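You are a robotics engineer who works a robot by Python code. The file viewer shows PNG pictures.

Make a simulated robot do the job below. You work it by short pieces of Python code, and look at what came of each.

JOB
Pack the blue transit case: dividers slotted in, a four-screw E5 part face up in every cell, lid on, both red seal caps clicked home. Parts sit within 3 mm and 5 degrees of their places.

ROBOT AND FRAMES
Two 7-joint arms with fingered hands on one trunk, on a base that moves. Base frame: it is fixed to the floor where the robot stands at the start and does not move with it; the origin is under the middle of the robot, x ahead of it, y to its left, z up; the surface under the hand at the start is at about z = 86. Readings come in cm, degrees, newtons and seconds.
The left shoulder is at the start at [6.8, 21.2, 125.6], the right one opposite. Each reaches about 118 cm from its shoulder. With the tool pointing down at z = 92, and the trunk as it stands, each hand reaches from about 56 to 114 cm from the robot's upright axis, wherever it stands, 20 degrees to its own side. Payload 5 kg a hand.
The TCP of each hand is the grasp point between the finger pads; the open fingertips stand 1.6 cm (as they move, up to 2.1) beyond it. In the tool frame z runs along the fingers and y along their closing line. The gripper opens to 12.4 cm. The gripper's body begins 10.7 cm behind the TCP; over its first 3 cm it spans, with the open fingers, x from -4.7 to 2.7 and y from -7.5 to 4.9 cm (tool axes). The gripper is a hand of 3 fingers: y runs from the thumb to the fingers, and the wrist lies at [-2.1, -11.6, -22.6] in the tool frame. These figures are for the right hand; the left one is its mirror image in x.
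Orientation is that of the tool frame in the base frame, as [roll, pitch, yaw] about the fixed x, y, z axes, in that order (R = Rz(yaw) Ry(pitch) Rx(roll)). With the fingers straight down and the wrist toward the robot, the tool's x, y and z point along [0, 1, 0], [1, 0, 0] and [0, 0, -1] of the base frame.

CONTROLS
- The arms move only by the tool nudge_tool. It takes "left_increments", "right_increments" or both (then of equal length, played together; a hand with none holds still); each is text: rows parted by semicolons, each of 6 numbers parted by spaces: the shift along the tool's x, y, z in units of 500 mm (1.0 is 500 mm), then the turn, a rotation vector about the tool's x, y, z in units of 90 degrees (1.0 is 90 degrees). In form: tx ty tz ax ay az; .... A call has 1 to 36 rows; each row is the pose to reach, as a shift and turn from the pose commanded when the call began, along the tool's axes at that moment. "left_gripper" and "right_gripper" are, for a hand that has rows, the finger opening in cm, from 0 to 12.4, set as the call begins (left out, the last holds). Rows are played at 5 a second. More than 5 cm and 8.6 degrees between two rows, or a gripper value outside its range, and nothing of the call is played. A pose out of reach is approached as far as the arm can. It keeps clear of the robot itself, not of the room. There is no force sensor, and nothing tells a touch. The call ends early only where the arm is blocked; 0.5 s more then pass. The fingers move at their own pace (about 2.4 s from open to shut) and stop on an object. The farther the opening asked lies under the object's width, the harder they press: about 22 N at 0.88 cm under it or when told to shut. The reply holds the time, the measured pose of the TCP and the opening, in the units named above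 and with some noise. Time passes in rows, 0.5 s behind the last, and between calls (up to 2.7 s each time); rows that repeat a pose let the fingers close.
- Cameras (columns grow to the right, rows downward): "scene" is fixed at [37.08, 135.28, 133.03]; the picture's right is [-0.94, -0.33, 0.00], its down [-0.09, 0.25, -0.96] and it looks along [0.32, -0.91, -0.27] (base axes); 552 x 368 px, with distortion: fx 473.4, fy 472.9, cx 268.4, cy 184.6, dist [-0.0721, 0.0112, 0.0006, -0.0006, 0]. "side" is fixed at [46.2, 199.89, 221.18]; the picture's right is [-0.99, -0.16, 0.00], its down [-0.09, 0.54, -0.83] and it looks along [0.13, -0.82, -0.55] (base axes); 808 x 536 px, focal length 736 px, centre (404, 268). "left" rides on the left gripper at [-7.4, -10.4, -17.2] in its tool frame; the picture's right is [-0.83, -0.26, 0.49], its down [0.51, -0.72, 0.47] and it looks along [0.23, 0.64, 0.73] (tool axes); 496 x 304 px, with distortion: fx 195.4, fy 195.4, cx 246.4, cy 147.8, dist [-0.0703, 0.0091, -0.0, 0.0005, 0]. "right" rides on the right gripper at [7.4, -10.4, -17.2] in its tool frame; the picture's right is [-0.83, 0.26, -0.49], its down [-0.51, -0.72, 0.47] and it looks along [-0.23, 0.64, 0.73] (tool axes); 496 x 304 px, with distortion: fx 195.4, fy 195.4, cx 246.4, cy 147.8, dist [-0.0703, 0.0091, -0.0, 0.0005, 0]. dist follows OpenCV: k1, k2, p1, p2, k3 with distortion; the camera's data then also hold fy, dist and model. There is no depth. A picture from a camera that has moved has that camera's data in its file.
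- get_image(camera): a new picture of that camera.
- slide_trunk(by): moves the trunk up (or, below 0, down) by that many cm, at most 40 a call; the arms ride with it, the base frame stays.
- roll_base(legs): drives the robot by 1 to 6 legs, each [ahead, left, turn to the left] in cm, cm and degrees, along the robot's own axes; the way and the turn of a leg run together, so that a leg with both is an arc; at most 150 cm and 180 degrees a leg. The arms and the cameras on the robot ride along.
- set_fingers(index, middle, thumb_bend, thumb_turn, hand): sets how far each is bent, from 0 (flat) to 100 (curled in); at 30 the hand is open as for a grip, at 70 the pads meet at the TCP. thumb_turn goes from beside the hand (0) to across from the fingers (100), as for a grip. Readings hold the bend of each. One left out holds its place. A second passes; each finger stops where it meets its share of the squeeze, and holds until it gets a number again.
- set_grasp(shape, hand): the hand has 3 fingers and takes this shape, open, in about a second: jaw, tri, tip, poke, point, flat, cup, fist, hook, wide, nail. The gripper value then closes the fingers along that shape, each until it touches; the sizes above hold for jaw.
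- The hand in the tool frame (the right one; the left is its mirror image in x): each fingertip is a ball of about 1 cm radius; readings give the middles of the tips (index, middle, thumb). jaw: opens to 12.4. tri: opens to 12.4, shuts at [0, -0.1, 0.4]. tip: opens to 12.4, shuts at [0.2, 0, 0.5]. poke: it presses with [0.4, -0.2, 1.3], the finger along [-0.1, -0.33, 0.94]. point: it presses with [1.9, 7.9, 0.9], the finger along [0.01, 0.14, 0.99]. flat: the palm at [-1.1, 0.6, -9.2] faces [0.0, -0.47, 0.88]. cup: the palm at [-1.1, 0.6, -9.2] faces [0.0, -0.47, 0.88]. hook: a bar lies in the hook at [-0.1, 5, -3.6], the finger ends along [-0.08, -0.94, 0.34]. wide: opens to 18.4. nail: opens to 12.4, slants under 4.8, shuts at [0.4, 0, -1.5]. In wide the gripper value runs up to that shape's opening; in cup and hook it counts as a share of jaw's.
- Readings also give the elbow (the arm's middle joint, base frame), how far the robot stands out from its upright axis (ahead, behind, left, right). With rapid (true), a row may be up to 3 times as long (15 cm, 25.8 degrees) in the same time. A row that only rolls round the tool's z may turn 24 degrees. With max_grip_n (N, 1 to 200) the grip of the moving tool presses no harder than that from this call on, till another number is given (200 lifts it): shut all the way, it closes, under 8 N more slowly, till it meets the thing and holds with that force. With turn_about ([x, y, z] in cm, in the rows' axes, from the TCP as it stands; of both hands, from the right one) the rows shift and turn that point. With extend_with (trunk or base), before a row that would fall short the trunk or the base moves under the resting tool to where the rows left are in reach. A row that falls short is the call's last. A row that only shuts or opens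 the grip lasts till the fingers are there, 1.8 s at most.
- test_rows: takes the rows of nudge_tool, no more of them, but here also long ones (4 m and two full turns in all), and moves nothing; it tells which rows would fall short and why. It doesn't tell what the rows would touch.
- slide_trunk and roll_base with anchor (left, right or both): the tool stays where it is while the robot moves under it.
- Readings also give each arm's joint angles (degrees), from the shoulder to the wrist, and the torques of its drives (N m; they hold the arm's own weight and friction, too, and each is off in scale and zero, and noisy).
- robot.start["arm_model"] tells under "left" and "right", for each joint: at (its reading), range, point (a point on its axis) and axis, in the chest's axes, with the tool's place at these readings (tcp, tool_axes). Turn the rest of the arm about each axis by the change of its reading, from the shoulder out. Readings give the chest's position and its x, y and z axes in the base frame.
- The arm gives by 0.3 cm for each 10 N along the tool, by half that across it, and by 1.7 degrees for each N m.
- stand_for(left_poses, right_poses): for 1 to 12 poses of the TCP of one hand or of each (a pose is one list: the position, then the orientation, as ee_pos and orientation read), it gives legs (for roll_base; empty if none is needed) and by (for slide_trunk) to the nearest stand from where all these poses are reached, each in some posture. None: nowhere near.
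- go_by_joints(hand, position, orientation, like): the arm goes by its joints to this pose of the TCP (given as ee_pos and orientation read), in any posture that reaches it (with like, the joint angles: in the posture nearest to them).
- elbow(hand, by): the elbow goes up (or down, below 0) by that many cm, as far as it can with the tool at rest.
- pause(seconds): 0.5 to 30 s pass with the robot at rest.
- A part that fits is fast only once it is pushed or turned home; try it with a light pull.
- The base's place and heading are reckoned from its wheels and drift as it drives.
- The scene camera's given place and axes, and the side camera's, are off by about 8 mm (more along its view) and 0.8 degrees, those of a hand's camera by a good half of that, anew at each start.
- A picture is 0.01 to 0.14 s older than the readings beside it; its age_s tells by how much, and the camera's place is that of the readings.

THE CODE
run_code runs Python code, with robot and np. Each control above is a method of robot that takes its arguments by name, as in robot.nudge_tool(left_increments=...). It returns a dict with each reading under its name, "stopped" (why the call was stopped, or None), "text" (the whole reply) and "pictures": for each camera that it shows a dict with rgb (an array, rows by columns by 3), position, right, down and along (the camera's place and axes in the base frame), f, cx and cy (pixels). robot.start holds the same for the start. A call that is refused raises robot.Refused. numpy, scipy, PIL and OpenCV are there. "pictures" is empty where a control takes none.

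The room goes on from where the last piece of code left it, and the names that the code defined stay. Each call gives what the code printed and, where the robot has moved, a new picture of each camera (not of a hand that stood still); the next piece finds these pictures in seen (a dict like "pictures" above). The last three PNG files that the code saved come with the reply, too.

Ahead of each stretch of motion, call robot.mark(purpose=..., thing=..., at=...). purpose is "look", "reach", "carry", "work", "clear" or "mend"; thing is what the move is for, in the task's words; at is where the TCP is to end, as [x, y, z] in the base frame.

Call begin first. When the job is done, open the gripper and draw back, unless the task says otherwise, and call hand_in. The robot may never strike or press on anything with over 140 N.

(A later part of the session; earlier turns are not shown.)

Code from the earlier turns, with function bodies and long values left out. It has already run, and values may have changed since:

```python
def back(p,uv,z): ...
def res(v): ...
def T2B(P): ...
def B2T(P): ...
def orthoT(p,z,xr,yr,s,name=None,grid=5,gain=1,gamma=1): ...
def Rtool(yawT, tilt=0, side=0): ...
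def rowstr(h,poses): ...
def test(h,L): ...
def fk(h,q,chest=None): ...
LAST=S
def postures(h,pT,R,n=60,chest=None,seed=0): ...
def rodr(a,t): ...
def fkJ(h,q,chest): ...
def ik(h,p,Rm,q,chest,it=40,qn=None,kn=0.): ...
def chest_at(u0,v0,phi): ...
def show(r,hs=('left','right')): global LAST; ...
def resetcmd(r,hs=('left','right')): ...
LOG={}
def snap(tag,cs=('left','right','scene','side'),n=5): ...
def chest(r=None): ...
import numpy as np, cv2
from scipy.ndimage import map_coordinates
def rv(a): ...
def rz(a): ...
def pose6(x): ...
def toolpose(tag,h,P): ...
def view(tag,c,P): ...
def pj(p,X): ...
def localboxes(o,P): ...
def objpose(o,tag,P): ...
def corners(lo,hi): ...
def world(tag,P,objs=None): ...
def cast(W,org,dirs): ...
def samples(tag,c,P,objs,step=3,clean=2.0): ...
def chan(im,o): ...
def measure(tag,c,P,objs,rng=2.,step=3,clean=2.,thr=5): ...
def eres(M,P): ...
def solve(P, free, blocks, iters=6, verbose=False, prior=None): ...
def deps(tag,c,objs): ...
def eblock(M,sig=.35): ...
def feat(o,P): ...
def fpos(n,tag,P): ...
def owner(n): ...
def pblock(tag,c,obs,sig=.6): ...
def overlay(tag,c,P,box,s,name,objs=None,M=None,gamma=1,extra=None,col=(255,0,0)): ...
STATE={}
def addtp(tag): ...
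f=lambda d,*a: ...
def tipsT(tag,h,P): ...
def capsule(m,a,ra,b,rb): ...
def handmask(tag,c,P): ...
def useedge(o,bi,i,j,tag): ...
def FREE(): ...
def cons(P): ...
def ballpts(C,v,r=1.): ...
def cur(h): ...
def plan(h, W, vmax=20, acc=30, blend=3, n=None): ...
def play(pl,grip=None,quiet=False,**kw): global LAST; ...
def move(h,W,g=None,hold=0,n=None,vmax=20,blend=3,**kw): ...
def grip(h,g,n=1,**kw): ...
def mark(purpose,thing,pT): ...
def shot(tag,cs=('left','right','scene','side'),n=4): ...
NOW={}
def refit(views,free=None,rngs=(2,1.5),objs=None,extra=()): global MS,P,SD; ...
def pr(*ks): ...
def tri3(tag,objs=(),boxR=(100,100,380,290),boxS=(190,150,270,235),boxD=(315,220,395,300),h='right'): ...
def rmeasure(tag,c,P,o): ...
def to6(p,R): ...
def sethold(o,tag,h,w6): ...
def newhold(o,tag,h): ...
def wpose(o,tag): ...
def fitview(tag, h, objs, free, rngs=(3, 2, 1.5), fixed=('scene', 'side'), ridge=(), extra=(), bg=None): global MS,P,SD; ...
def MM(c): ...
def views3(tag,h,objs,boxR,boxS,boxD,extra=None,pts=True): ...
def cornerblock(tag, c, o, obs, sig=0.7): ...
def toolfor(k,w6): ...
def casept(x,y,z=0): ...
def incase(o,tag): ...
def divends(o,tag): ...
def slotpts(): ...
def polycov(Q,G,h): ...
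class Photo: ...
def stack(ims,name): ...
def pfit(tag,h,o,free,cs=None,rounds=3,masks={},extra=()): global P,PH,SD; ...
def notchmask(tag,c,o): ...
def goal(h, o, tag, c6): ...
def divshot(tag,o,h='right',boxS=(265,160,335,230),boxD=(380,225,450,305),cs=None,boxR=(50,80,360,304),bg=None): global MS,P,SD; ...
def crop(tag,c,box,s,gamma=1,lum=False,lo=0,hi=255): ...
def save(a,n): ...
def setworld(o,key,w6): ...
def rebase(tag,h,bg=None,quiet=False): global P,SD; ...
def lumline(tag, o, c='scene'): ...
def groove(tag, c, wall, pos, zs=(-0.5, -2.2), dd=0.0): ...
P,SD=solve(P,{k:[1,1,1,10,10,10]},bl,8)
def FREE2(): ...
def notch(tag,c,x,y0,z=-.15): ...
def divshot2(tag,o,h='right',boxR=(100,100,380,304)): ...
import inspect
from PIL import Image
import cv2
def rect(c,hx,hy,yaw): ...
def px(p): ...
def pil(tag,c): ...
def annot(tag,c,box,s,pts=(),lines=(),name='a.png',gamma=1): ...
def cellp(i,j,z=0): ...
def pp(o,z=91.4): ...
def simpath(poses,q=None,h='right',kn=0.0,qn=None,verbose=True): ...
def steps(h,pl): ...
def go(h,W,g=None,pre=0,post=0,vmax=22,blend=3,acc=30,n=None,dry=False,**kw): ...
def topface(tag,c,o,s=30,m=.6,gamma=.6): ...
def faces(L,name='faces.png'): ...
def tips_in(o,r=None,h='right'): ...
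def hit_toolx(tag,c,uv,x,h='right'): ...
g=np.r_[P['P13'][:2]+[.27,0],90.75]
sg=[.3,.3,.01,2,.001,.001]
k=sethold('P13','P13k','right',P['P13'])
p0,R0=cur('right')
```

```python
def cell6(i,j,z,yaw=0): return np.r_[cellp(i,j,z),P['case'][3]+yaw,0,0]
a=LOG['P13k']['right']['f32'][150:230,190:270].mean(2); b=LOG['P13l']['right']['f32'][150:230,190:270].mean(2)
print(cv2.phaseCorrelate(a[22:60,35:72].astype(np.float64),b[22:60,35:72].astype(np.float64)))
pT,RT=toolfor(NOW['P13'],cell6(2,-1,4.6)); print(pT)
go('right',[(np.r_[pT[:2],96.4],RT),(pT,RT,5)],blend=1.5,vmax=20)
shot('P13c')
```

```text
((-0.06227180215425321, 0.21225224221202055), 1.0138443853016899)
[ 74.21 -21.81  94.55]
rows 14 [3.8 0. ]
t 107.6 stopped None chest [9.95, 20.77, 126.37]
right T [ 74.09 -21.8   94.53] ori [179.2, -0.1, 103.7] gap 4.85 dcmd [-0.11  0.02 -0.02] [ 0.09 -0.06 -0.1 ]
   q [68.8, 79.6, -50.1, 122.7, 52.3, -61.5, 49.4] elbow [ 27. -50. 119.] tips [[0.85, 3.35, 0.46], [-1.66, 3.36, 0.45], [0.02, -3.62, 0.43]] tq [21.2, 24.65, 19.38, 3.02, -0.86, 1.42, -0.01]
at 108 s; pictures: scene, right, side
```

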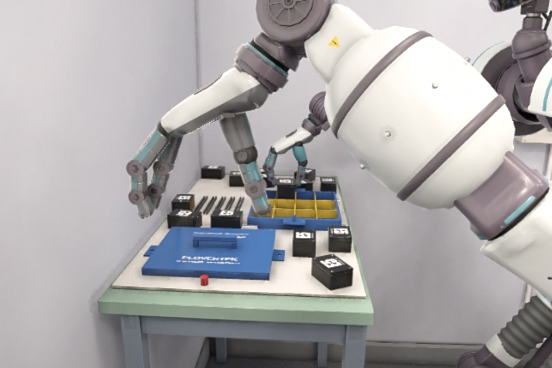

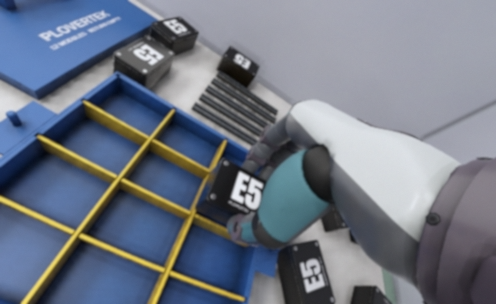

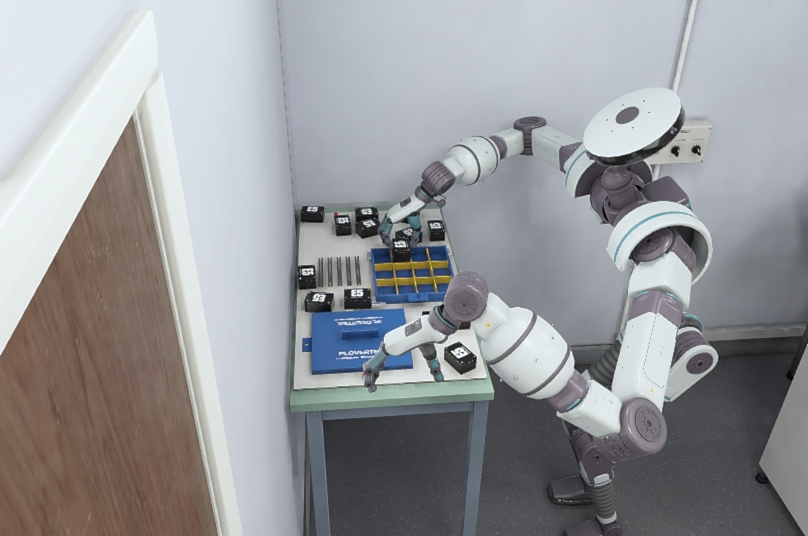

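```python
DIV=['case','d1','d2','d3','d4','d5']
def boxaround(tag,c,pT,w,h):
    x,y=np.ravel(pj(view(tag,c,P),np.array([pT])))[:2]; x=int(x-w/2); y=int(y-h/2); return (x,y,x+w,y+h)
def three(tag,o,objs=None,name='a.png'):
    p=objpose(o,tag,P)[0]-[0,0,2.5]
    overlay(tag,'right',P,boxaround(tag,'right',p,130,130),7,'_1.png',objs=objs,gamma=.6)
    overlay(tag,'scene',P,boxaround(tag,'scene',p,50,38),12,'_2.png',objs=objs,gamma=.7)
    overlay(tag,'side',P,boxaround(tag,'side',p,50,38),12,'_3.png',objs=objs,gamma=.7)
    im=Image.new('RGB',(1515,915)); im.paste(Image.open('_1.png'),(0,0)); im.paste(Image.open('_2.png'),(915,0)); im.paste(Image.open('_3.png'),(915,459))
    import os; [os.remove('_%d.png'%i) for i in(1,2,3)]; im.save(name)
tag='P13c'
rebase(tag,'right',bg=DIV+['P4','P5','lid','P8'])
print(incase('P13',tag))
k=NOW['P13']
fitview(tag,'right',['P13'],{k:[.15,.15,.1,1,1,1]},bg=DIV)
print(incase('P13',tag))
three(tag,'P13')
```

```text
tp [-0.02 -0.04 -0.01 -0.01 -0.11 -0.09] rms 0.43 tool [ 74.09 -21.89  94.52] off cmd [-0.11 -0.08 -0.03]
[ 2.94 -8.86  4.57 -0.17  0.06 -0.1 ]
[('right', 'P13', 19, 0.0, 0.28), ('right', '*', 366, 0.17, 0.43), ('scene', 'P13', 12, -0.02, 0.1), ('side', 'P13', 4, 0.28, 0.37)]
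   P13@RP13k [-0.18 -0.49  0.08  0.58  0.99  0.27] [0.05 0.03 0.06 0.36 0.49 0.77]
   tp:P13c:right [-0.01 -0.05 -0.03  0.05 -0.07 -0.09] [0.01 0.01 0.01 0.04 0.05 0.02]
[ 2.91 -9.05  4.56 -0.28  1.12 -0.53]
at 108 s; pictures: a.png
```

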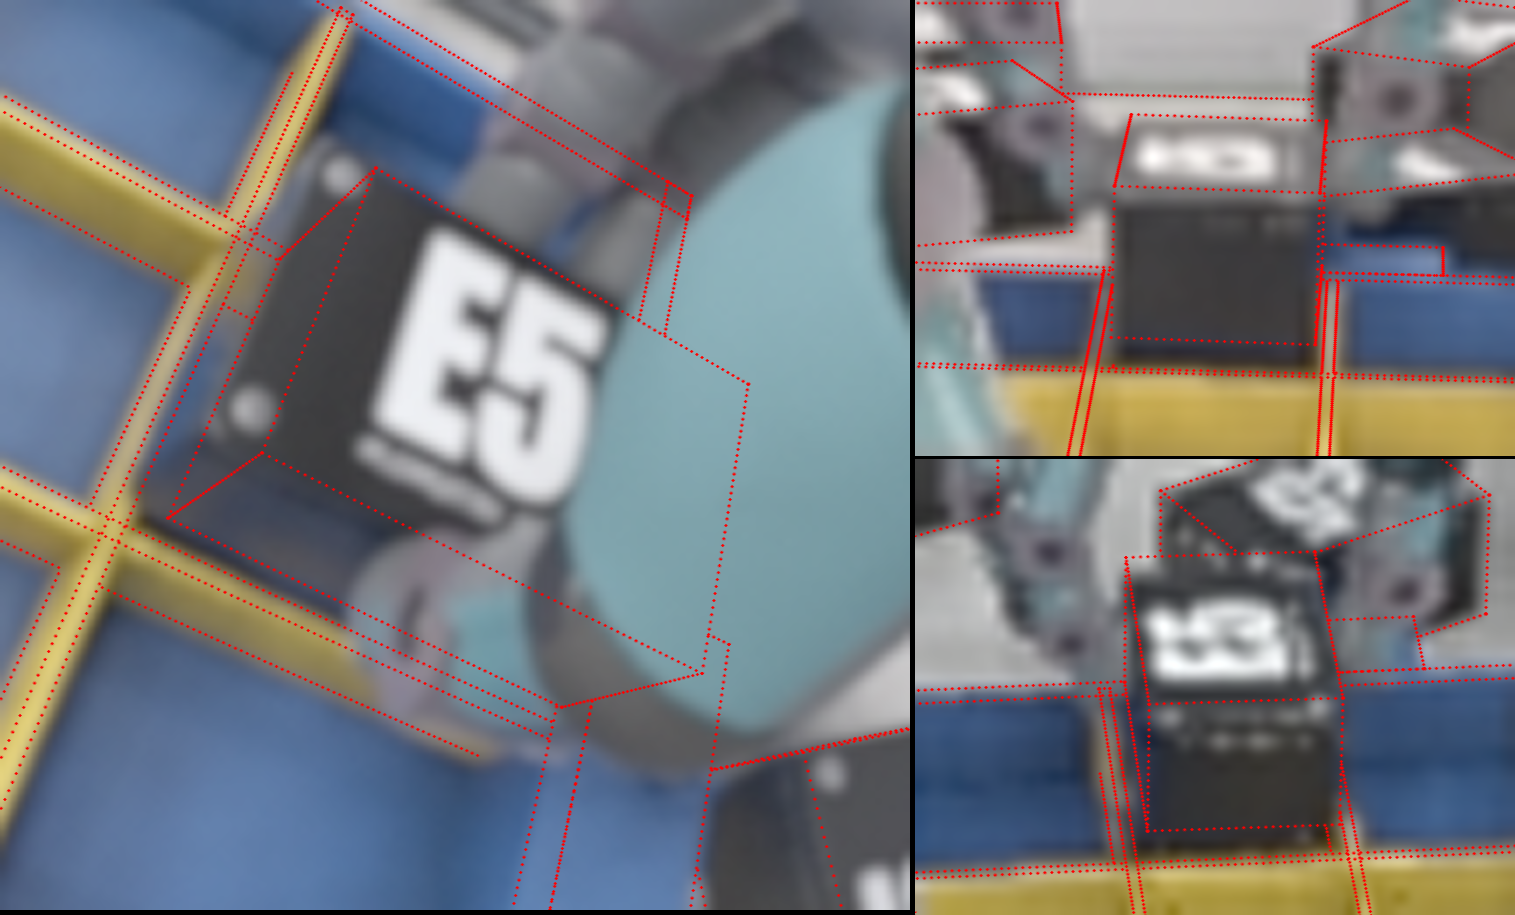

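```python
P[k]=np.array([-0.14,-0.3,0.07,0.7,0,0.75])
ims=[]
for t in['P13g','P13k','P13l','P13c']:
    overlay(t,'right',P,(160,140,290,270),6,'a.png',gamma=.6); ims.append(Image.open('a.png').copy())
im=Image.new('RGB',(1560,1560))
for i,a in enumerate(ims): im.paste(a,((i%2)*780,(i//2)*780))
im.save('a.png')
print([STATE[t].get('P13') for t in['P13g','P13k','P13l','P13c']])
```

```text
[None, 'P13@RP13k', 'P13@RP13k', 'P13@RP13k']
at 108 s; pictures: a.png
```

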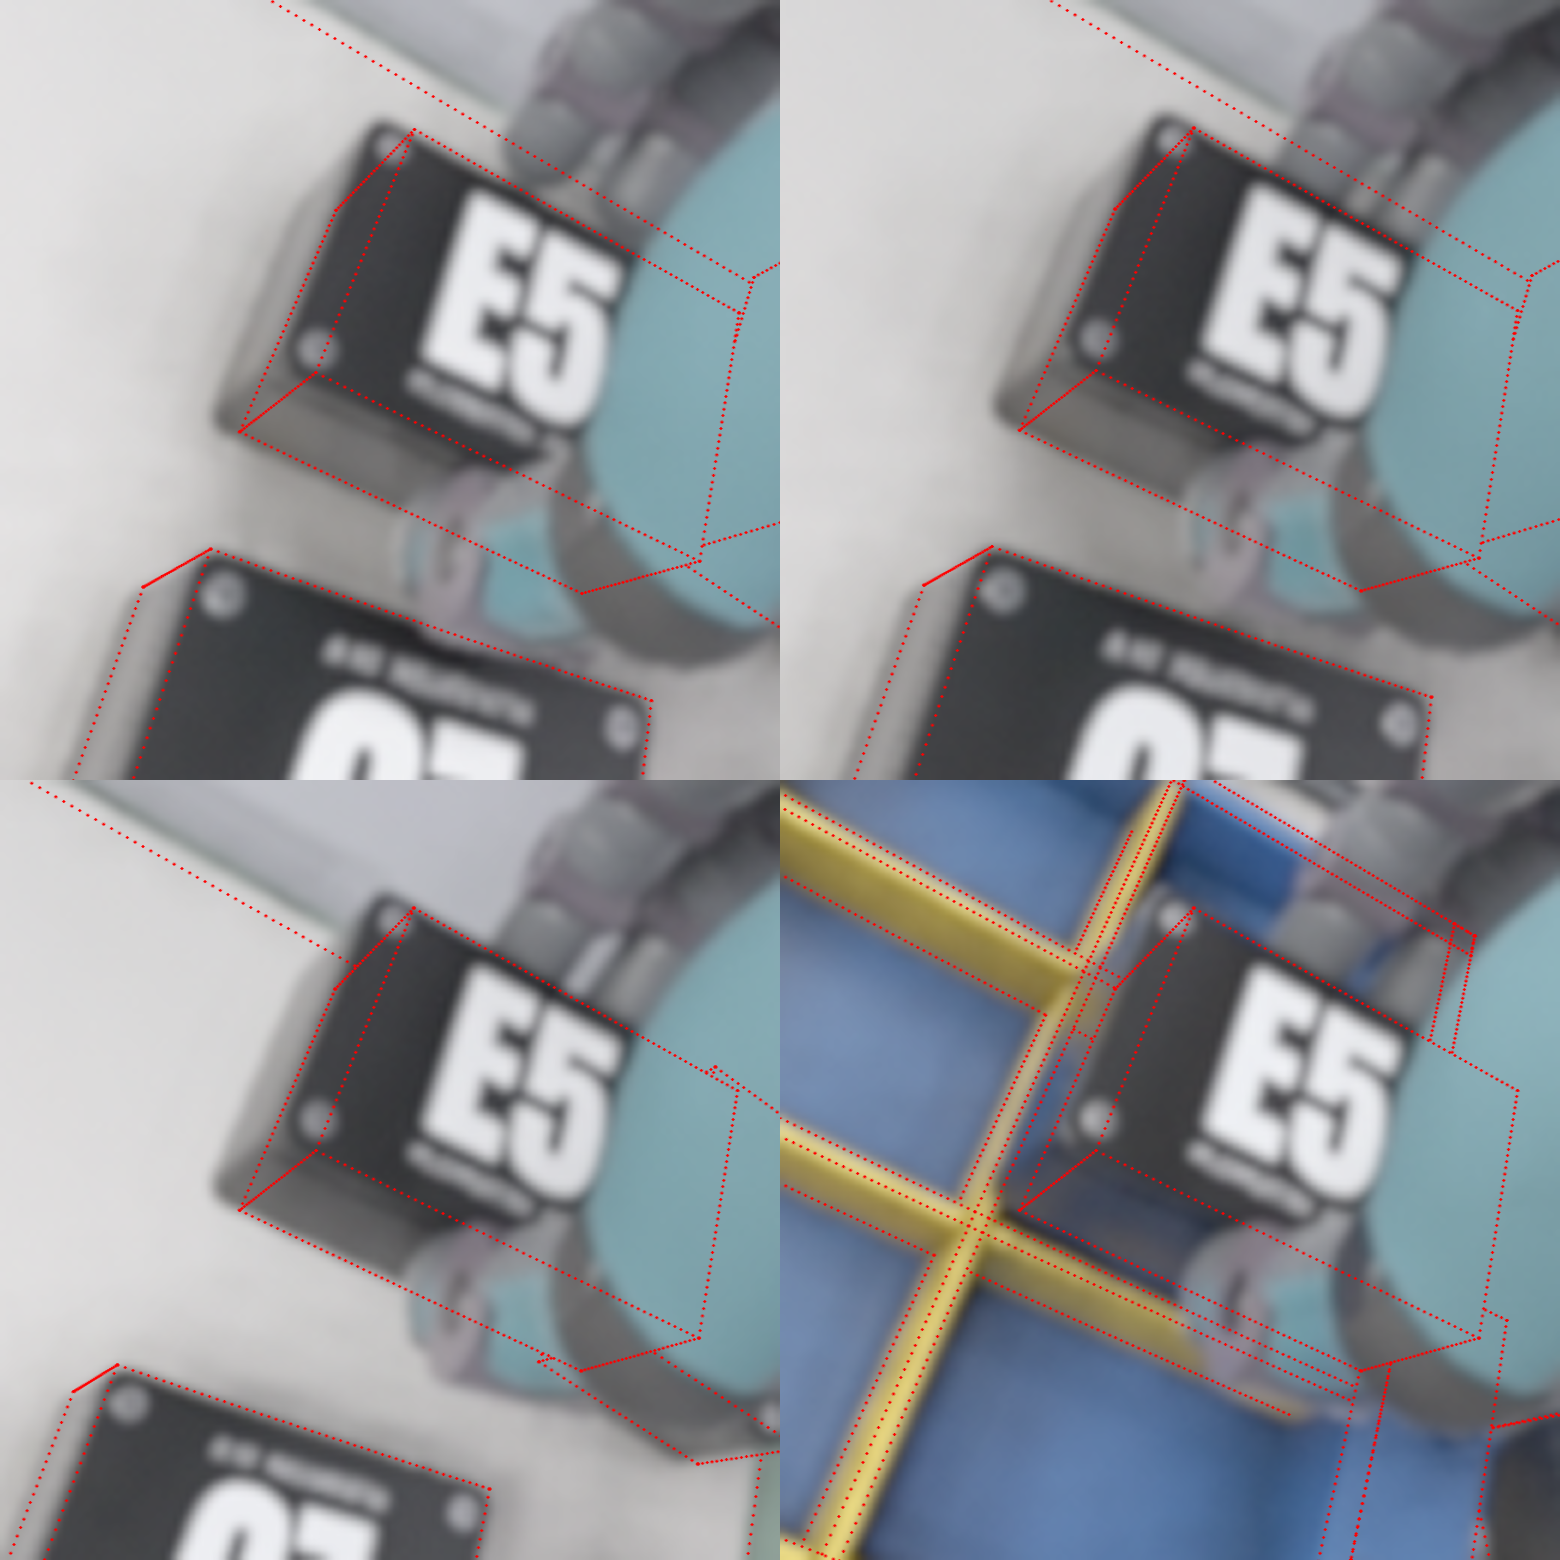

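```python
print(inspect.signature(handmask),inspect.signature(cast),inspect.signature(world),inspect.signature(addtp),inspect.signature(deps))
print(list(LOG.keys()))
cand=[]
for t in LOG:
    if 'right' not in LOG[t]: continue
    try: V=view(t,'right',P)
    except Exception as e: print(t,e); continue
    for i in range(1,15):
        o='P%d'%i
        p,R=objpose(o,t,P); C=p+np.array([[2.62,3.94,0],[-2.62,3.94,0],[-2.62,-3.94,0],[2.62,-3.94,0]])@R.T
        if ((C-V['position'])@V['along']).min()<3: continue
        uv=pj(V,C)[:,:2]
        if uv.min()<0 or uv[:,0].max()>495 or uv[:,1].max()>303: continue
        A=cv2.contourArea(uv.astype(np.float32)); cand.append((A,t,o,uv.mean(0).round()))
cand.sort(key=lambda x:-x[0]); 
for c in cand[:40]: print(c)
```

```text
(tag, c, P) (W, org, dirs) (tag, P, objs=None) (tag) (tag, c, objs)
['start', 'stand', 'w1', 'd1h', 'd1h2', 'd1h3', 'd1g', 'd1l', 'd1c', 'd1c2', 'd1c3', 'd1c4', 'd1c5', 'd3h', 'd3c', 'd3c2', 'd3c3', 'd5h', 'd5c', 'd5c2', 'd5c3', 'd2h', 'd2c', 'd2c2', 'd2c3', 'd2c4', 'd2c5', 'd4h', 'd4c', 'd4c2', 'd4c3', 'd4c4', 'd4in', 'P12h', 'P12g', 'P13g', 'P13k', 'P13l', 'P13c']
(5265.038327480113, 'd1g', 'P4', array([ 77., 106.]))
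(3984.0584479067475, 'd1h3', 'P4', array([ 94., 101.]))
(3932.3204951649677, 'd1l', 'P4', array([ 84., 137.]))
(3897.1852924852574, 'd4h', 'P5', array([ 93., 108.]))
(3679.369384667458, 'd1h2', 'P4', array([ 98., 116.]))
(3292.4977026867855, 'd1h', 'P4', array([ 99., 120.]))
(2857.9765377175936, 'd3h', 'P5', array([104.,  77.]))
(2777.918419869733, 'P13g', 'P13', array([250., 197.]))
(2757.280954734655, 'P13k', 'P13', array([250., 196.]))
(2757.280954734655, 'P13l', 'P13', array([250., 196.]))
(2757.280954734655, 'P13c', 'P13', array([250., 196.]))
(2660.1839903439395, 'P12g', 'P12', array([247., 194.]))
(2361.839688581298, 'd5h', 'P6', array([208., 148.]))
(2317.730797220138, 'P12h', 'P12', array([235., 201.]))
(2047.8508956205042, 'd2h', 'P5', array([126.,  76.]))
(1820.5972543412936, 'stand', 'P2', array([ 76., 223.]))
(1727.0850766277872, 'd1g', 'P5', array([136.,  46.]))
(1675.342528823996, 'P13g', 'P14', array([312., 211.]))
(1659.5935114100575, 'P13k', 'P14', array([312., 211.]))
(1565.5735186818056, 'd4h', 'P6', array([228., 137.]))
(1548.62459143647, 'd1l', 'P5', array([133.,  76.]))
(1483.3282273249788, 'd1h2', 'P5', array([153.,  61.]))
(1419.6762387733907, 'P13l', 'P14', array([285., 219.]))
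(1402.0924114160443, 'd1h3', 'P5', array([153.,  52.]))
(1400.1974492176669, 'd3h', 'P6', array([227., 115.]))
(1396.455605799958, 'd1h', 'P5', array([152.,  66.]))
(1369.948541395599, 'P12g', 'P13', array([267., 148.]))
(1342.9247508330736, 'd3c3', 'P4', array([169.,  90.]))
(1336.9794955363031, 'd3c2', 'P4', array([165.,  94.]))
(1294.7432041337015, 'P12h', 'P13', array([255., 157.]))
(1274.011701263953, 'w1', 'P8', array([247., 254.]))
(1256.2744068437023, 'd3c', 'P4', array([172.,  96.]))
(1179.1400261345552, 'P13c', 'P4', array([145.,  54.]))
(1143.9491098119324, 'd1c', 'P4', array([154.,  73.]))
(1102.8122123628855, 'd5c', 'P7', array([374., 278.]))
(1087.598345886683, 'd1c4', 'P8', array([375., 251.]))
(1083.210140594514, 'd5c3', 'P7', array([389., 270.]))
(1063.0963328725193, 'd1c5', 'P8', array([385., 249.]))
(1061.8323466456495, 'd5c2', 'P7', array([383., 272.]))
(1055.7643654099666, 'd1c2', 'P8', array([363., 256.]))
at 108 s; pictures: none, as the robot has not moved
```

```python
faces([[('d1g','right','P4'),('d1h3','right','P4'),('d1l','right','P4'),('d4h','right','P5'),('d3h','right','P5'),('d5h','right','P6')],
[('P12g','right','P10'),('P13g','right','P12'),('P13l','right','P12'),('P12g','right','P11'),('stand','right','P2'),('w1','right','P8')]])
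im=Image.open('faces.png'); im.resize((int(im.width*1.5),int(im.height*1.5)),Image.BICUBIC).save('faces.png')
m=handmask('P13c','right',P); print(type(m),getattr(m,'shape',None),getattr(m,'dtype',None))
a=LOG['P13c']['right']['rgb'].copy(); a[np.array(m)>0]//=2; Image.fromarray(a).resize((992,608)).save('a.png')
```

```text
<class 'numpy.ndarray'> (304, 496) uint8
at 108 s; pictures: faces.png, a.png
```

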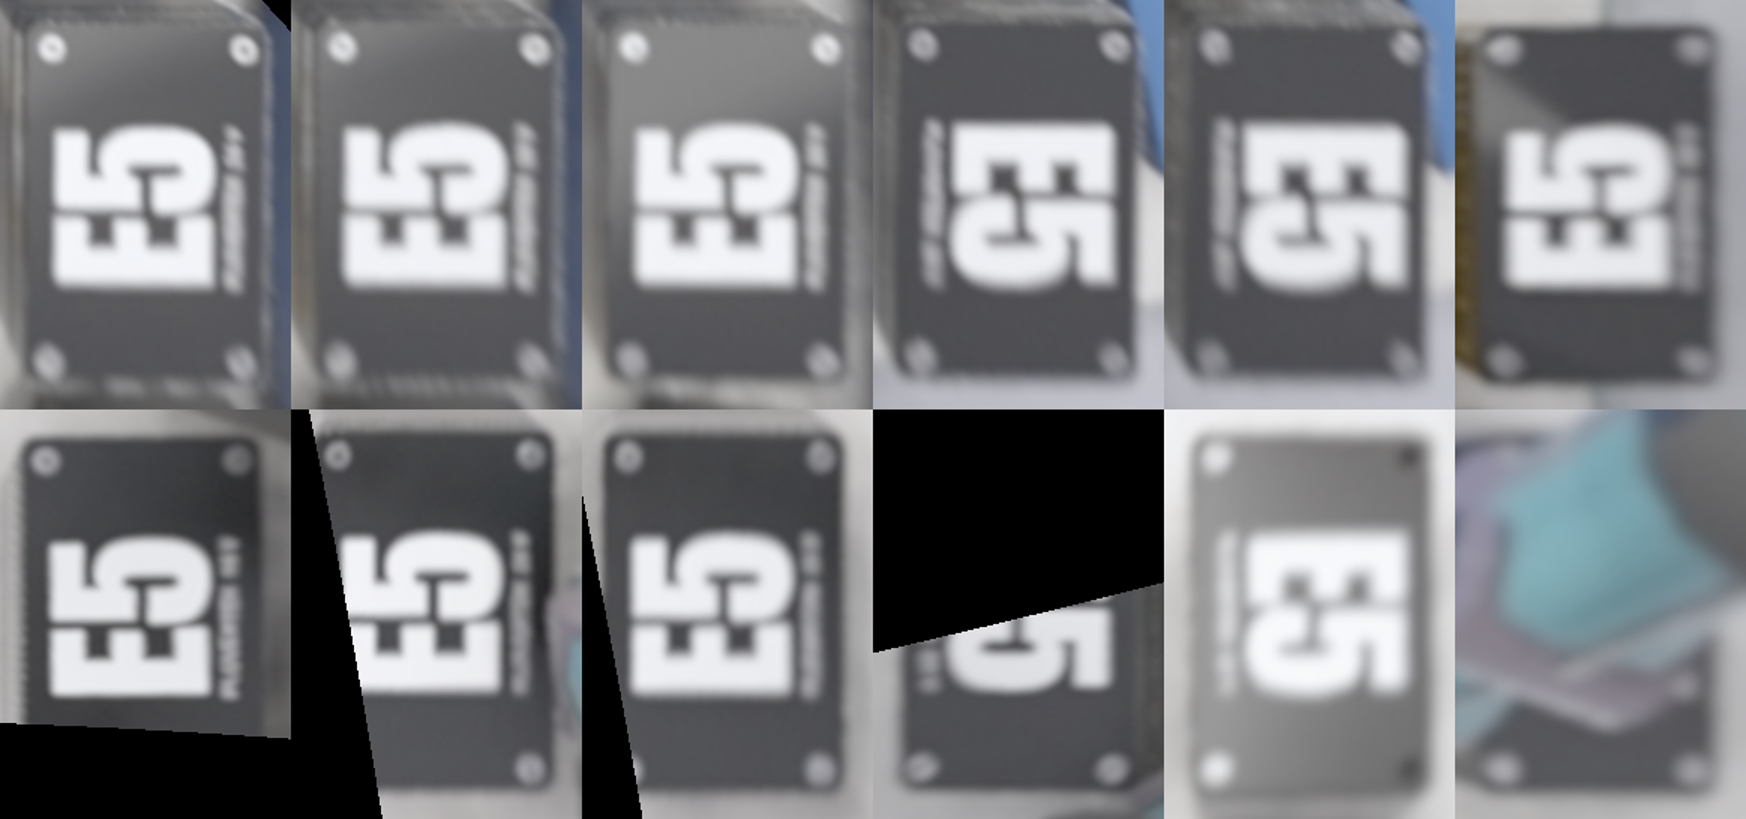

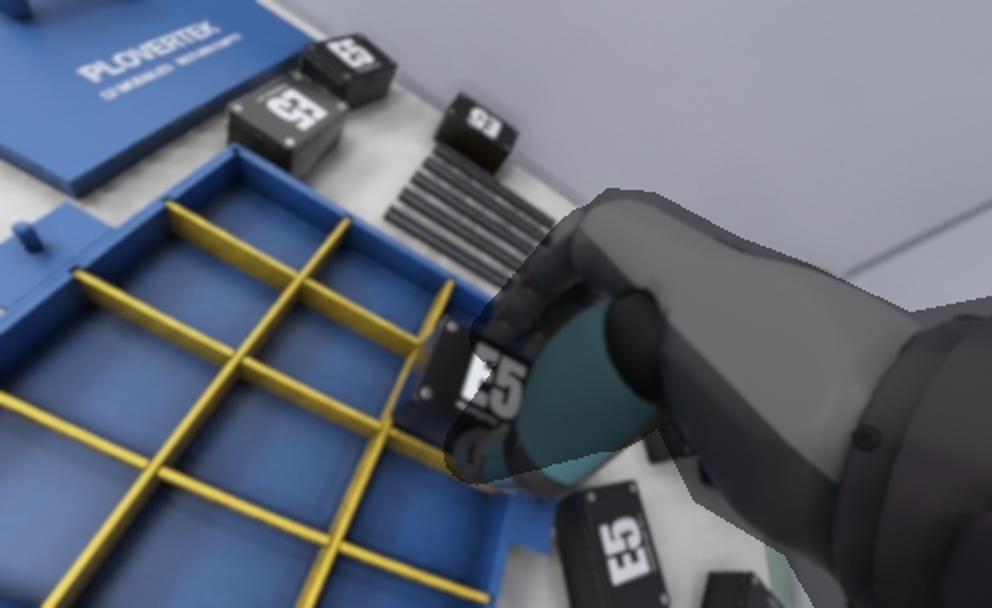

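```python
from scipy.ndimage import gaussian_filter
from scipy.optimize import least_squares
TS=40; TX,TY=np.meshgrid(np.arange(-2.7,2.7001,1/TS),np.arange(-4.,4.0001,1/TS))
def lum(tag,c): return LOG[tag][c]['f32'].mean(2)
def rectify(tag,c,w6):
    V=view(tag,c,P); p,R=pose6(w6); uv=pj(V,p+np.c_[TX.ravel(),TY.ravel(),0*TX.ravel()]@R.T)
    return map_coordinates(lum(tag,c),[uv[:,1],uv[:,0]],order=3,cval=np.nan).reshape(TX.shape)
def screwpos(A,sx,sy):
    c=np.array([2.14*sx,3.48*sy])
    for it in range(8):
        r=np.hypot(TX-c[0],TY-c[1]); m=r<.42
        if np.isnan(A[r<.5]).any(): return None
        ring=(r>.38)&(r<.45); bg=np.median(A[ring]); w=np.clip(A[m]-bg,0,.5*(A[m].max()-bg))
        c=np.array([(TX[m]*w).sum(),(TY[m]*w).sum()])/w.sum()
    return c
for t,o in[('d1g','P4'),('d1h3','P4'),('d1l','P4'),('d1h2','P4'),('d4h','P5'),('d3h','P5'),('d5h','P6'),('P13l','P12'),('P13g','P12'),('P12g','P10')]:
    A=rectify(t,'right',P[o]); S=[screwpos(A,*s) for s in[(1,1),(-1,1),(-1,-1),(1,-1)]]
    lab=(np.abs(TX)<2.1)&(np.abs(TY)<2.3); th=(np.nanpercentile(A[lab],90)+np.nanpercentile(A[lab],10))/2
    B=(A>th)&lab; ys=TY[B]; 
    print(t,o,[None if s is None else s.round(2).tolist() for s in S],'lab c',TX[B].mean().round(3),TY[B].mean().round(3),'area',B.sum()/TS**2)
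```

```text
d1g P4 [[2.19, 3.43], [-2.09, 3.47], [-2.14, -3.55], [2.14, -3.6]] lab c -0.184 -0.097 area 10.154375
d1h3 P4 [[2.19, 3.45], [-2.1, 3.5], [-2.13, -3.54], [2.17, -3.55]] lab c -0.197 -0.066 area 10.45125
d1l P4 [[2.18, 3.46], [-2.09, 3.49], [-2.12, -3.5], [2.16, -3.55]] lab c -0.243 -0.039 area 10.065625
d1h2 P4 [[2.18, 3.47], [-2.08, 3.49], [-2.11, -3.49], [2.14, -3.54]] lab c -0.244 -0.047 area 10.058125
d4h P5 [[2.15, 3.52], [-2.12, 3.55], [-2.16, -3.48], [2.52, -3.83]] lab c 0.306 0.041 area 10.34375
d3h P5 [[2.17, 3.5], [-2.1, 3.53], [-2.19, -3.87], [2.54, -3.82]] lab c 0.32 0.01 area 10.58
d5h P6 [[2.19, 3.47], [-2.17, 3.44], [-2.12, -3.5], [2.34, -3.61]] lab c -0.272 -0.082 area 10.395625
P13l P12 [[2.07, 3.52], [-2.21, 3.5], None, [2.06, -3.48]] lab c -0.348 -0.053 area 9.803125
P13g P12 [[2.08, 3.56], None, None, [2.08, -3.46]] lab c -0.277 0.032 area 9.163125
P12g P10 [[2.03, 3.43], [-2.23, 3.4], None, None] lab c -0.34 -0.124 area 9.544375
at 108 s; pictures: none, as the robot has not moved
```

```python
SC=np.array([(1,1),(-1,1),(-1,-1),(1,-1)])*[2.14,3.50]
def topix(s): return np.float32((np.array(s)+[2.7,4.])*TS)
acc=[]
for t,o in[('d1g','P4'),('d1h3','P4'),('d1l','P4'),('d1h2','P4'),('P13l','P12')]:
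    A=rectify(t,'right',P[o]); S=[screwpos(A,*s) for s in[(1,1),(-1,1),(-1,-1),(1,-1)]]; ok=[i for i in range(4) if S[i] is not None]
    A=np.nan_to_num(A,nan=50).astype(np.float32)
    M=np.linalg.lstsq(np.c_[topix([S[i] for i in ok]),np.ones(len(ok))],topix(SC[ok]),rcond=None)[0].T
    B=cv2.warpAffine(A,M,A.shape[::-1]); lab=(np.abs(TX)<2.1)&(np.abs(TY)<2.3)
    # background plane
    bgm=(np.abs(TX)<2.3)&(np.abs(TY)>2.2)&(np.abs(TY)<3.0); co=np.linalg.lstsq(np.c_[np.ones(bgm.sum()),TX[bgm],TY[bgm]],B[bgm],rcond=None)[0]; bg=co[0]+co[1]*TX+co[2]*TY
    hi=np.percentile(B[lab],92); N=np.clip((B-bg)/(hi-bg),0,1)*((np.abs(TX)<2.4)&(np.abs(TY)<2.15)); acc.append(N)
    bb=(N>.5)&(TX<1.6); print(t,TX[bb].mean().round(3),TY[bb].mean().round(3),TX[bb].min(),TY[bb].min(),TY[bb].max())
N=np.mean(acc,0)
LAB=np.where(TX<1.66,np.clip((N-.55)*5+.5,0,1),N*(N>.08)).astype(np.float32)
Image.fromarray((np.concatenate(acc+[LAB],1)[::-1]*255).astype(np.uint8)).save('a.png')
```

```text
d1g -0.273 -0.044 -2.0250000000000026 -1.725000000000008 1.7499999999999796
d1h3 -0.287 -0.04 -2.0500000000000025 -1.725000000000008 1.774999999999979
d1l -0.296 -0.041 -2.0500000000000025 -1.725000000000008 1.774999999999979
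d1h2 -0.29 -0.049 -2.0500000000000025 -1.750000000000008 1.774999999999979
P13l -0.286 -0.062 -2.0500000000000025 -1.750000000000008 1.7499999999999796
at 108 s; pictures: a.png
```

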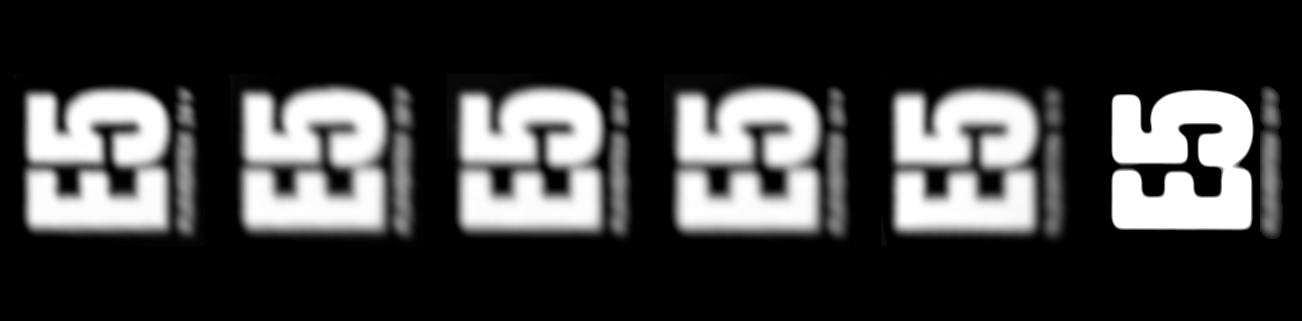

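```python
FLIP={'P4':0,'P6':0,'P10':0,'P12':0,'P5':1,'P11':1,'P13':1,'P2':1}
LABs=gaussian_filter(LAB,.7)
BLUR={'right':.95,'left':.95,'scene':.7,'side':.55}
class Lab:
    def __init__(s,tag,c,w6,flip,occl=None):
        s.tag,s.c,s.f=tag,c,(-1 if flip else 1); s.V=V=view(tag,c,P); p,R=pose6(w6)
        C=p+np.array([[2.62,3.96,0],[-2.62,3.96,0],[-2.62,-3.96,0],[2.62,-3.96,0]])@R.T; uv=pj(V,C)[:,:2]
        A=LOG[tag][c]['f32']; H,W=A.shape[:2]
        x0,y0=np.maximum(uv.min(0).astype(int)-5,0); x1,y1=np.minimum(uv.max(0).astype(int)+6,[W,H]); s.box=(x0,y0,x1,y1)
        s.ss=ss=3 if c in('right','left') else 6
        U,Vv=np.meshgrid((np.arange((x1-x0)*ss)+.5)/ss-.5+x0,(np.arange((y1-y0)*ss)+.5)/ss-.5+y0); s.sh=U.shape
        s.d=back(V,np.c_[U.ravel(),Vv.ravel()],60.)-V['position']; s.rgb=A[y0:y1,x0:x1]; s.I=s.rgb.mean(2)
        s.occ=np.zeros(s.I.shape,bool)
        if c in('right','left'):
            r,g,b=s.rgb.transpose(2,0,1); s.occ=cv2.dilate(cv2.morphologyEx((((g-r)>10)&(g>45)).astype(np.uint8),cv2.MORPH_OPEN,np.ones((2,2))),np.ones((5,5)))>0
            s.occ|=thumbmask(tag,c)[y0:y1,x0:x1]>0
        s.setmask(w6)
    def xy(s,w6):
        p,R=pose6(w6); o=R.T@(s.V['position']-p); d=s.d@R; t=-o[2]/d[:,2]
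        return (s.f*(o[0]+t*d[:,0])).reshape(s.sh),(s.f*(o[1]+t*d[:,1])).reshape(s.sh)
    def down(s,a,bl=True):
        a=a.astype(np.float32)
        if bl: a=cv2.GaussianBlur(a,(0,0),BLUR[s.c]*s.ss)
        return cv2.resize(a,s.I.shape[::-1],interpolation=cv2.INTER_AREA)
    def setmask(s,w6):
        x,y=s.xy(w6); ins=s.down((np.abs(x)<2.6)&(np.abs(y)<3.95)); s.m=(ins>(.97 if s.ss==3 else .9))&~s.occ; s.x=s.down(x,0)[s.m]; s.y=s.down(y,0)[s.m]; s.w=np.ones(s.m.sum())
    def model(s,w6):
        x,y=s.xy(w6); L=cv2.remap(LABs,np.float32((x+2.7)*TS),np.float32((y+4)*TS),cv2.INTER_LINEAR) if False else map_coordinates(LABs,[(y+4)*TS,(x+2.7)*TS],order=1)
        cols=[s.down(L)[s.m]]+[s.down(np.clip((.3-np.hypot(x-a,y-b))/.06+.5,0,1))[s.m] for a,b in SC]
        X=np.c_[np.array(cols).T,np.ones(len(s.x)),s.x,s.y,cols[0]*s.x,cols[0]*s.y]
        Xw=X*s.w[:,None]; co=np.linalg.solve(Xw.T@Xw+np.diag([0,.02,.02,.02,.02,0,1,1,20,20])+1e-6*np.eye(10),Xw.T@(s.I[s.m]*s.w)); s.co=co
        return X@co
    def res(s,w6): return (s.model(w6)-s.I[s.m])*s.w
    def reweight(s,w6,k=18): r=s.model(w6)-s.I[s.m]; s.w=1/np.sqrt(1+(r/k)**2); s.rms=np.sqrt(np.mean((r*s.w)**2))
    def pic(s,w6,z=8):
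        M=np.zeros(s.I.shape); M[s.m]=s.model(w6); D=np.full(s.I.shape,128.); D[s.m]=128+2*(M[s.m]-s.I[s.m])
        return cv2.resize(np.clip(np.concatenate([s.I,M,D],1),0,255).astype(np.uint8),None,fx=z,fy=z,interpolation=cv2.INTER_NEAREST)
def thumbmask(tag,c):
    V=view(tag,c,P); tp,tR=toolpose(tag,c,P); T=np.array(LOG[tag][c]['read'][c+'_fingertips']); m=np.zeros((304,496),np.uint8); sx=1 if c=='right' else -1
    th=T[2]; chain=[(th,1.0),(th+[0,-1.1,-2.3],1.5),(np.array([0,.55*th[1]-3.1,-5.5]),1.5)]
    segs=list(zip(chain,chain[1:]))+[((T[0],.9),(T[0]+[0,.7,-1.7],1.)),((T[1],.9),(T[1]+[0,1.5,-1.2],1.))]
    for (a,ra),(b,rb) in segs[:2]:
        for t in np.linspace(0,1,8):
            X=tp+tR@(a+(b-a)*t); uv=np.ravel(pj(V,X[None]))[:2]; r=(ra+(rb-ra)*t)*195/np.linalg.norm(X-V['position'])+1.5
            cv2.circle(m,(int(round(uv[0])),int(round(uv[1]))),int(round(r)),1,-1)
    return m
def labfit(tag,o,cams=('right',),w0=None,sig=(.5,.5,.03,4,.3,.3),search=True,quiet=False,pic=None):
    w0=np.array(wpose(o,tag) if w0 is None else w0,float); w=w0.copy(); sig=np.array(sig,float)
    if search:
        best=[]
        for fl in([FLIP[o]] if o in FLIP else [0,1]):
            L=Lab(tag,cams[0],w0,fl)
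            for dx in np.arange(-.9,.91,.3):
                for dy in np.arange(-.9,.91,.3):
                    ww=w0+[dx,dy,0,0,0,0]; best.append((np.abs(L.res(ww)).mean(),fl,ww))
        e,fl,w=min(best,key=lambda b:b[0]); FLIP[o]=fl
    for it in range(3):
        Ls=[Lab(tag,c,w,FLIP[o]) for c in cams]
        for L in Ls: L.reweight(w,40 if it==0 else 18); L.reweight(w,40 if it==0 else 18)
        f=lambda x:np.r_[np.concatenate([L.res(w0+x*sig)/(30 if L.ss==3 else 40) for L in Ls]),x]
        x0=(w-w0)/sig; st=np.array([.01,.01,.01,.2,.2,.2])/sig
        def jac(x):
            f0=f(x); return np.array([(f(x+np.eye(6)[i]*st[i])-f0)/st[i] for i in range(6)]).T
        r=least_squares(f,x0,jac=jac,max_nfev=8); w=w0+r.x*sig
    sd=np.sqrt(np.diag(np.linalg.inv(r.jac.T@r.jac)))*sig
    for L in Ls: L.reweight(w)
    if not quiet: print(tag,o,'flip',FLIP[o],w.round(2),'sd',sd.round(2),'rms',[round(L.rms,1) for L in Ls],'screws',(Ls[0].co[1:5]).round(0))
    if pic: Image.fromarray(Ls[0].pic(w)).save(pic)
    return w
print(wpose('P13','P13k'))
for t in['P13g','P13k','P13l','P13c']:
    w=labfit(t,'P13',pic='a.png')
w=labfit('P13c','P13',sig=(.5,.5,.5,4,3,3),w0=w,search=False)
```

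```text
[100.68 -45.46  90.86   0.04   0.     0.  ]
P13g P13 flip 1 [100.68 -44.84  90.89   1.81  -0.08  -0.26] sd [0.02 0.01 0.03 0.2  0.25 0.22] rms [np.float64(6.0)] screws [ 0.  0. 82. 82.]
P13k P13 flip 1 [100.78 -44.82  90.89   1.2   -0.13  -0.2 ] sd [0.02 0.01 0.03 0.22 0.25 0.23] rms [np.float64(5.7)] screws [ 0.  0. 84. 74.]
P13l P13 flip 1 [100.66 -45.03  96.29   1.24   0.03  -0.23] sd [0.02 0.01 0.03 0.21 0.25 0.23] rms [np.float64(5.8)] screws [ 0.  0. 81. 78.]
P13c P13 flip 1 [ 74.04 -21.57  94.6    0.58   0.05  -0.39] sd [0.02 0.01 0.03 0.19 0.25 0.22] rms [np.float64(6.1)] screws [  0.   0. 103.  99.]
P13c P13 flip 1 [ 73.96 -21.51  94.76   0.64   0.48  -0.19] sd [0.04 0.02 0.06 0.22 0.44 0.41] rms [np.float64(5.9)] screws [  0.   0. 105.  98.]
at 108 s; pictures: a.png
```

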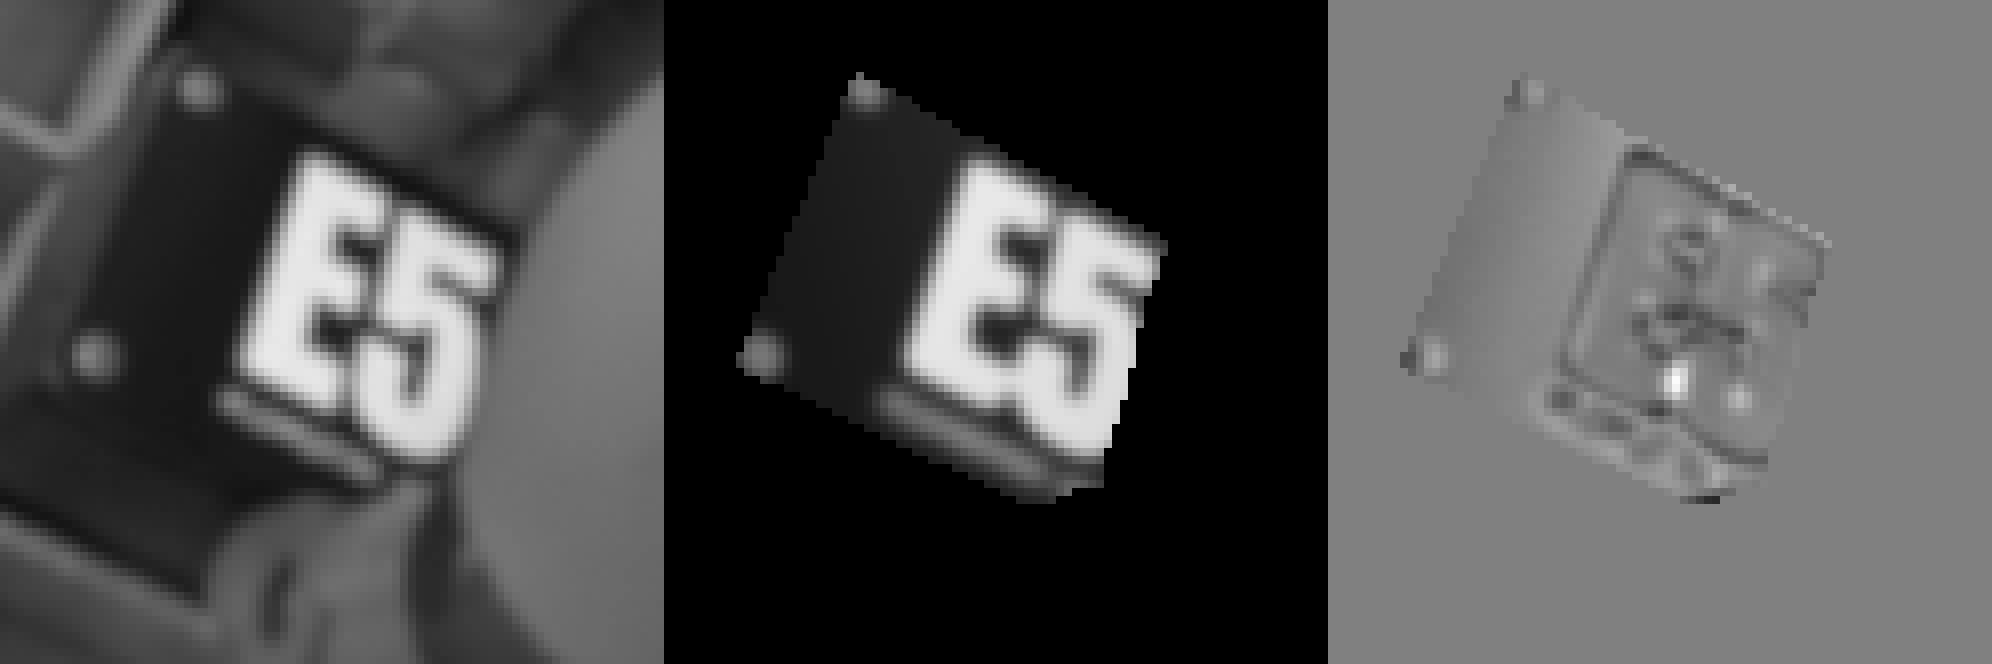

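```python
FLIP['P8']=FLIP.get('P8',None)
del FLIP['P8']
LAB=np.where(TX<1.66,np.clip((N-.5)*5+.5,0,1),N*(N>.08)).astype(np.float32); LABs=gaussian_filter(LAB,.7); BLUR['right']=BLUR['left']=.85
TV=[('d1l','P4'),('d1h2','P4'),('d1g','P4'),('d4h','P5'),('d5h','P6'),('P13l','P12'),('P13g','P12'),('P12g','P10'),('P12h','P10'),('P12h','P12'),('P13g','P13'),('P13c','P8')]
WW={}
for t,o in TV:
    w0=np.array(wpose(o,t)); w0[2]=90.87; WW[t,o]=labfit(t,o,w0=w0,sig=(.5,.5,.02,4,.1,.1),quiet=True)
for it in range(4):
    for sub in range(4):
        num=np.zeros(TX.shape); den=np.zeros(TX.shape)+.5; rr=[]
        for t,o in TV:
            w=WW[t,o]; L=Lab(t,'right',w,FLIP[o]); L.reweight(w); rr.append(L.rms); D=np.zeros(L.I.shape); D[L.m]=(L.I[L.m]-L.model(w))/L.co[0]
            p,R=pose6(w); uv=pj(L.V,p+L.f*np.c_[TX.ravel(),TY.ravel(),0*TX.ravel()]@R.T); c=[uv[:,1]-L.box[1],uv[:,0]-L.box[0]]
            num+=map_coordinates(gaussian_filter(D,.7),c,order=1).reshape(TX.shape); den+=map_coordinates(gaussian_filter(L.m*1.,.7),c,order=1).reshape(TX.shape)
        LAB=np.clip(LAB+2.0*num/den,0,1)*((np.abs(TX)<2.3)&(np.abs(TY)<2.0)); LABs=gaussian_filter(LAB,.7)
    print(np.round(rr,1))
    for t,o in TV:
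        w0=WW[t,o].copy(); w0[2]=90.87; w0[4:]=0; WW[t,o]=labfit(t,o,w0=w0,sig=(.5,.5,.02,4,.1,.1),quiet=True,search=False)
for kk,v in WW.items(): print(kk,v.round(2), 'free z',labfit(*kk,w0=v,sig=(.5,.5,.5,4,3,3),quiet=True,search=False).round(2))
Image.fromarray((LAB[::-1]*255).astype(np.uint8)).resize((434,642)).save('a.png')
```

```text
[5.3 5.6 7.7 5.6 5.6 3.4 5.2 4.9 4.3 4.7 4.9 3.6]
[4.2 4.3 5.5 3.6 5.5 2.9 4.8 4.6 3.9 4.5 4.4 3.4]
[4.2 4.2 5.5 3.6 5.5 2.8 4.7 4.6 3.8 4.5 4.4 3.4]
[4.1 4.2 5.5 3.6 5.5 2.8 4.7 4.5 3.8 4.5 4.3 3.4]
('d1l', 'P4') [89.55 -0.47 90.86 87.62 -0.02  0.  ] free z [89.58 -0.45 90.81 87.58 -0.27 -0.17]
('d1h2', 'P4') [89.55 -0.46 90.86 87.64 -0.    0.03] free z [89.57 -0.45 90.83 87.6  -0.12  0.09]
('d1g', 'P4') [89.59 -0.46 90.85 87.53 -0.02 -0.  ] free z [89.61 -0.45 90.82 87.5  -0.17 -0.1 ]
('d4h', 'P5') [101.05   0.47  90.9   78.14  -0.11  -0.04] free z [101.01   0.45  90.94  78.04  -0.34   0.04]
('d5h', 'P6') [104.88 -13.58  90.88   1.38  -0.    -0.04] free z [104.87 -13.58  90.9    1.41   0.06  -0.31]
('P13l', 'P12') [ 92.51 -45.19  90.87   4.4   -0.     0.02] free z [ 92.51 -45.19  90.86   4.3   -0.11   0.79]
('P13g', 'P12') [ 92.51 -45.16  90.84   4.4    0.02   0.06] free z [ 92.52 -45.17  90.81   4.25  -0.16   0.88]
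('P12g', 'P10') [ 83.49 -42.55  90.83 -65.78  -0.     0.  ] free z [ 83.5  -42.56  90.77 -65.77   0.15  -0.7 ]
('P12h', 'P10') [ 83.44 -42.51  90.84 -65.87  -0.     0.02] free z [ 83.45 -42.52  90.76 -65.86  -0.08  -0.55]
('P12h', 'P12') [ 92.68 -45.2   90.88   5.04  -0.01  -0.01] free z [ 92.66 -45.2   90.91   5.01  -0.11  -0.1 ]
('P13g', 'P13') [100.7  -44.86  90.88   1.94   0.    -0.03] free z [100.66 -44.84  90.94   1.99   0.31  -0.03]
('P13c', 'P8') [ 69.94 -35.41  90.87 -63.45   0.04  -0.01] free z [ 69.94 -35.43  90.85 -63.17   0.83  -0.28]
at 108 s; pictures: a.png
```

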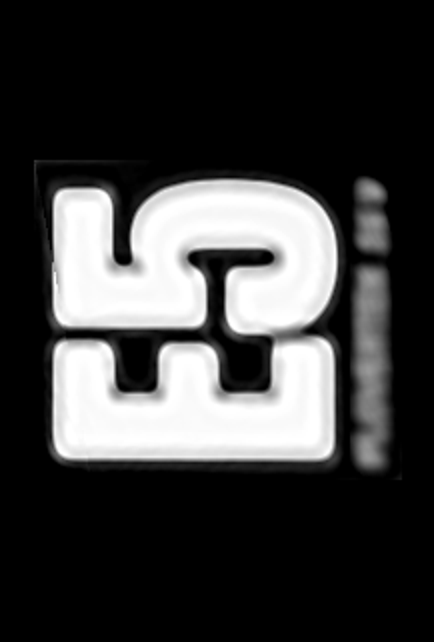

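```python
def tocase(w):
    p,R=pose6(w); pc,Rc=pose6(P['case']); return to6(Rc.T@(p-pc),Rc.T@R)
w=labfit('P13k','P13',w0=[100.78,-44.82,90.87,1.2,0,0],sig=(.5,.5,.03,4,.3,.3),search=False)
sethold('P13','P13k','right',w); print(P[NOW['P13']])
tag='P13c'
rebase(tag,'right',bg=DIV)
w=labfit(tag,'P13',sig=(.5,.5,.06,4,.7,.7),search=False); print(tocase(w))
for c in('scene','side'):
    print(c,tocase(labfit(tag,'P13',cams=(c,),w0=w,sig=(.5,.05,.5,.01,.01,.01),search=False,quiet=True)))
sethold('P13',tag,'right',w)
three(tag,'P13')
```

```text
P13k P13 flip 1 [100.8  -44.84  90.88   1.33  -0.03  -0.1 ] sd [0.02 0.01 0.03 0.2  0.25 0.22] rms [np.float64(4.1)] screws [ 0.  0. 81. 67.]
[-0.03  0.32  0.09  1.99 -0.02  0.65]
tp [-0.01 -0.05 -0.03  0.05 -0.07 -0.1 ] rms 0.41 tool [ 74.1 -21.9  94.5] off cmd [-0.11 -0.09 -0.05]
P13c P13 flip 1 [ 74.04 -21.57  94.63   0.75   0.4   -0.38] sd [0.02 0.02 0.04 0.2  0.35 0.3 ] rms [np.float64(4.4)] screws [ 0.  0. 99. 88.]
[ 3.03 -8.24  4.61  0.95  0.4  -0.38]
scene [ 3.04 -8.24  4.64  0.95  0.4  -0.38]
side [ 3.11 -8.24  4.61  0.95  0.4  -0.38]
at 108 s; pictures: a.png
```

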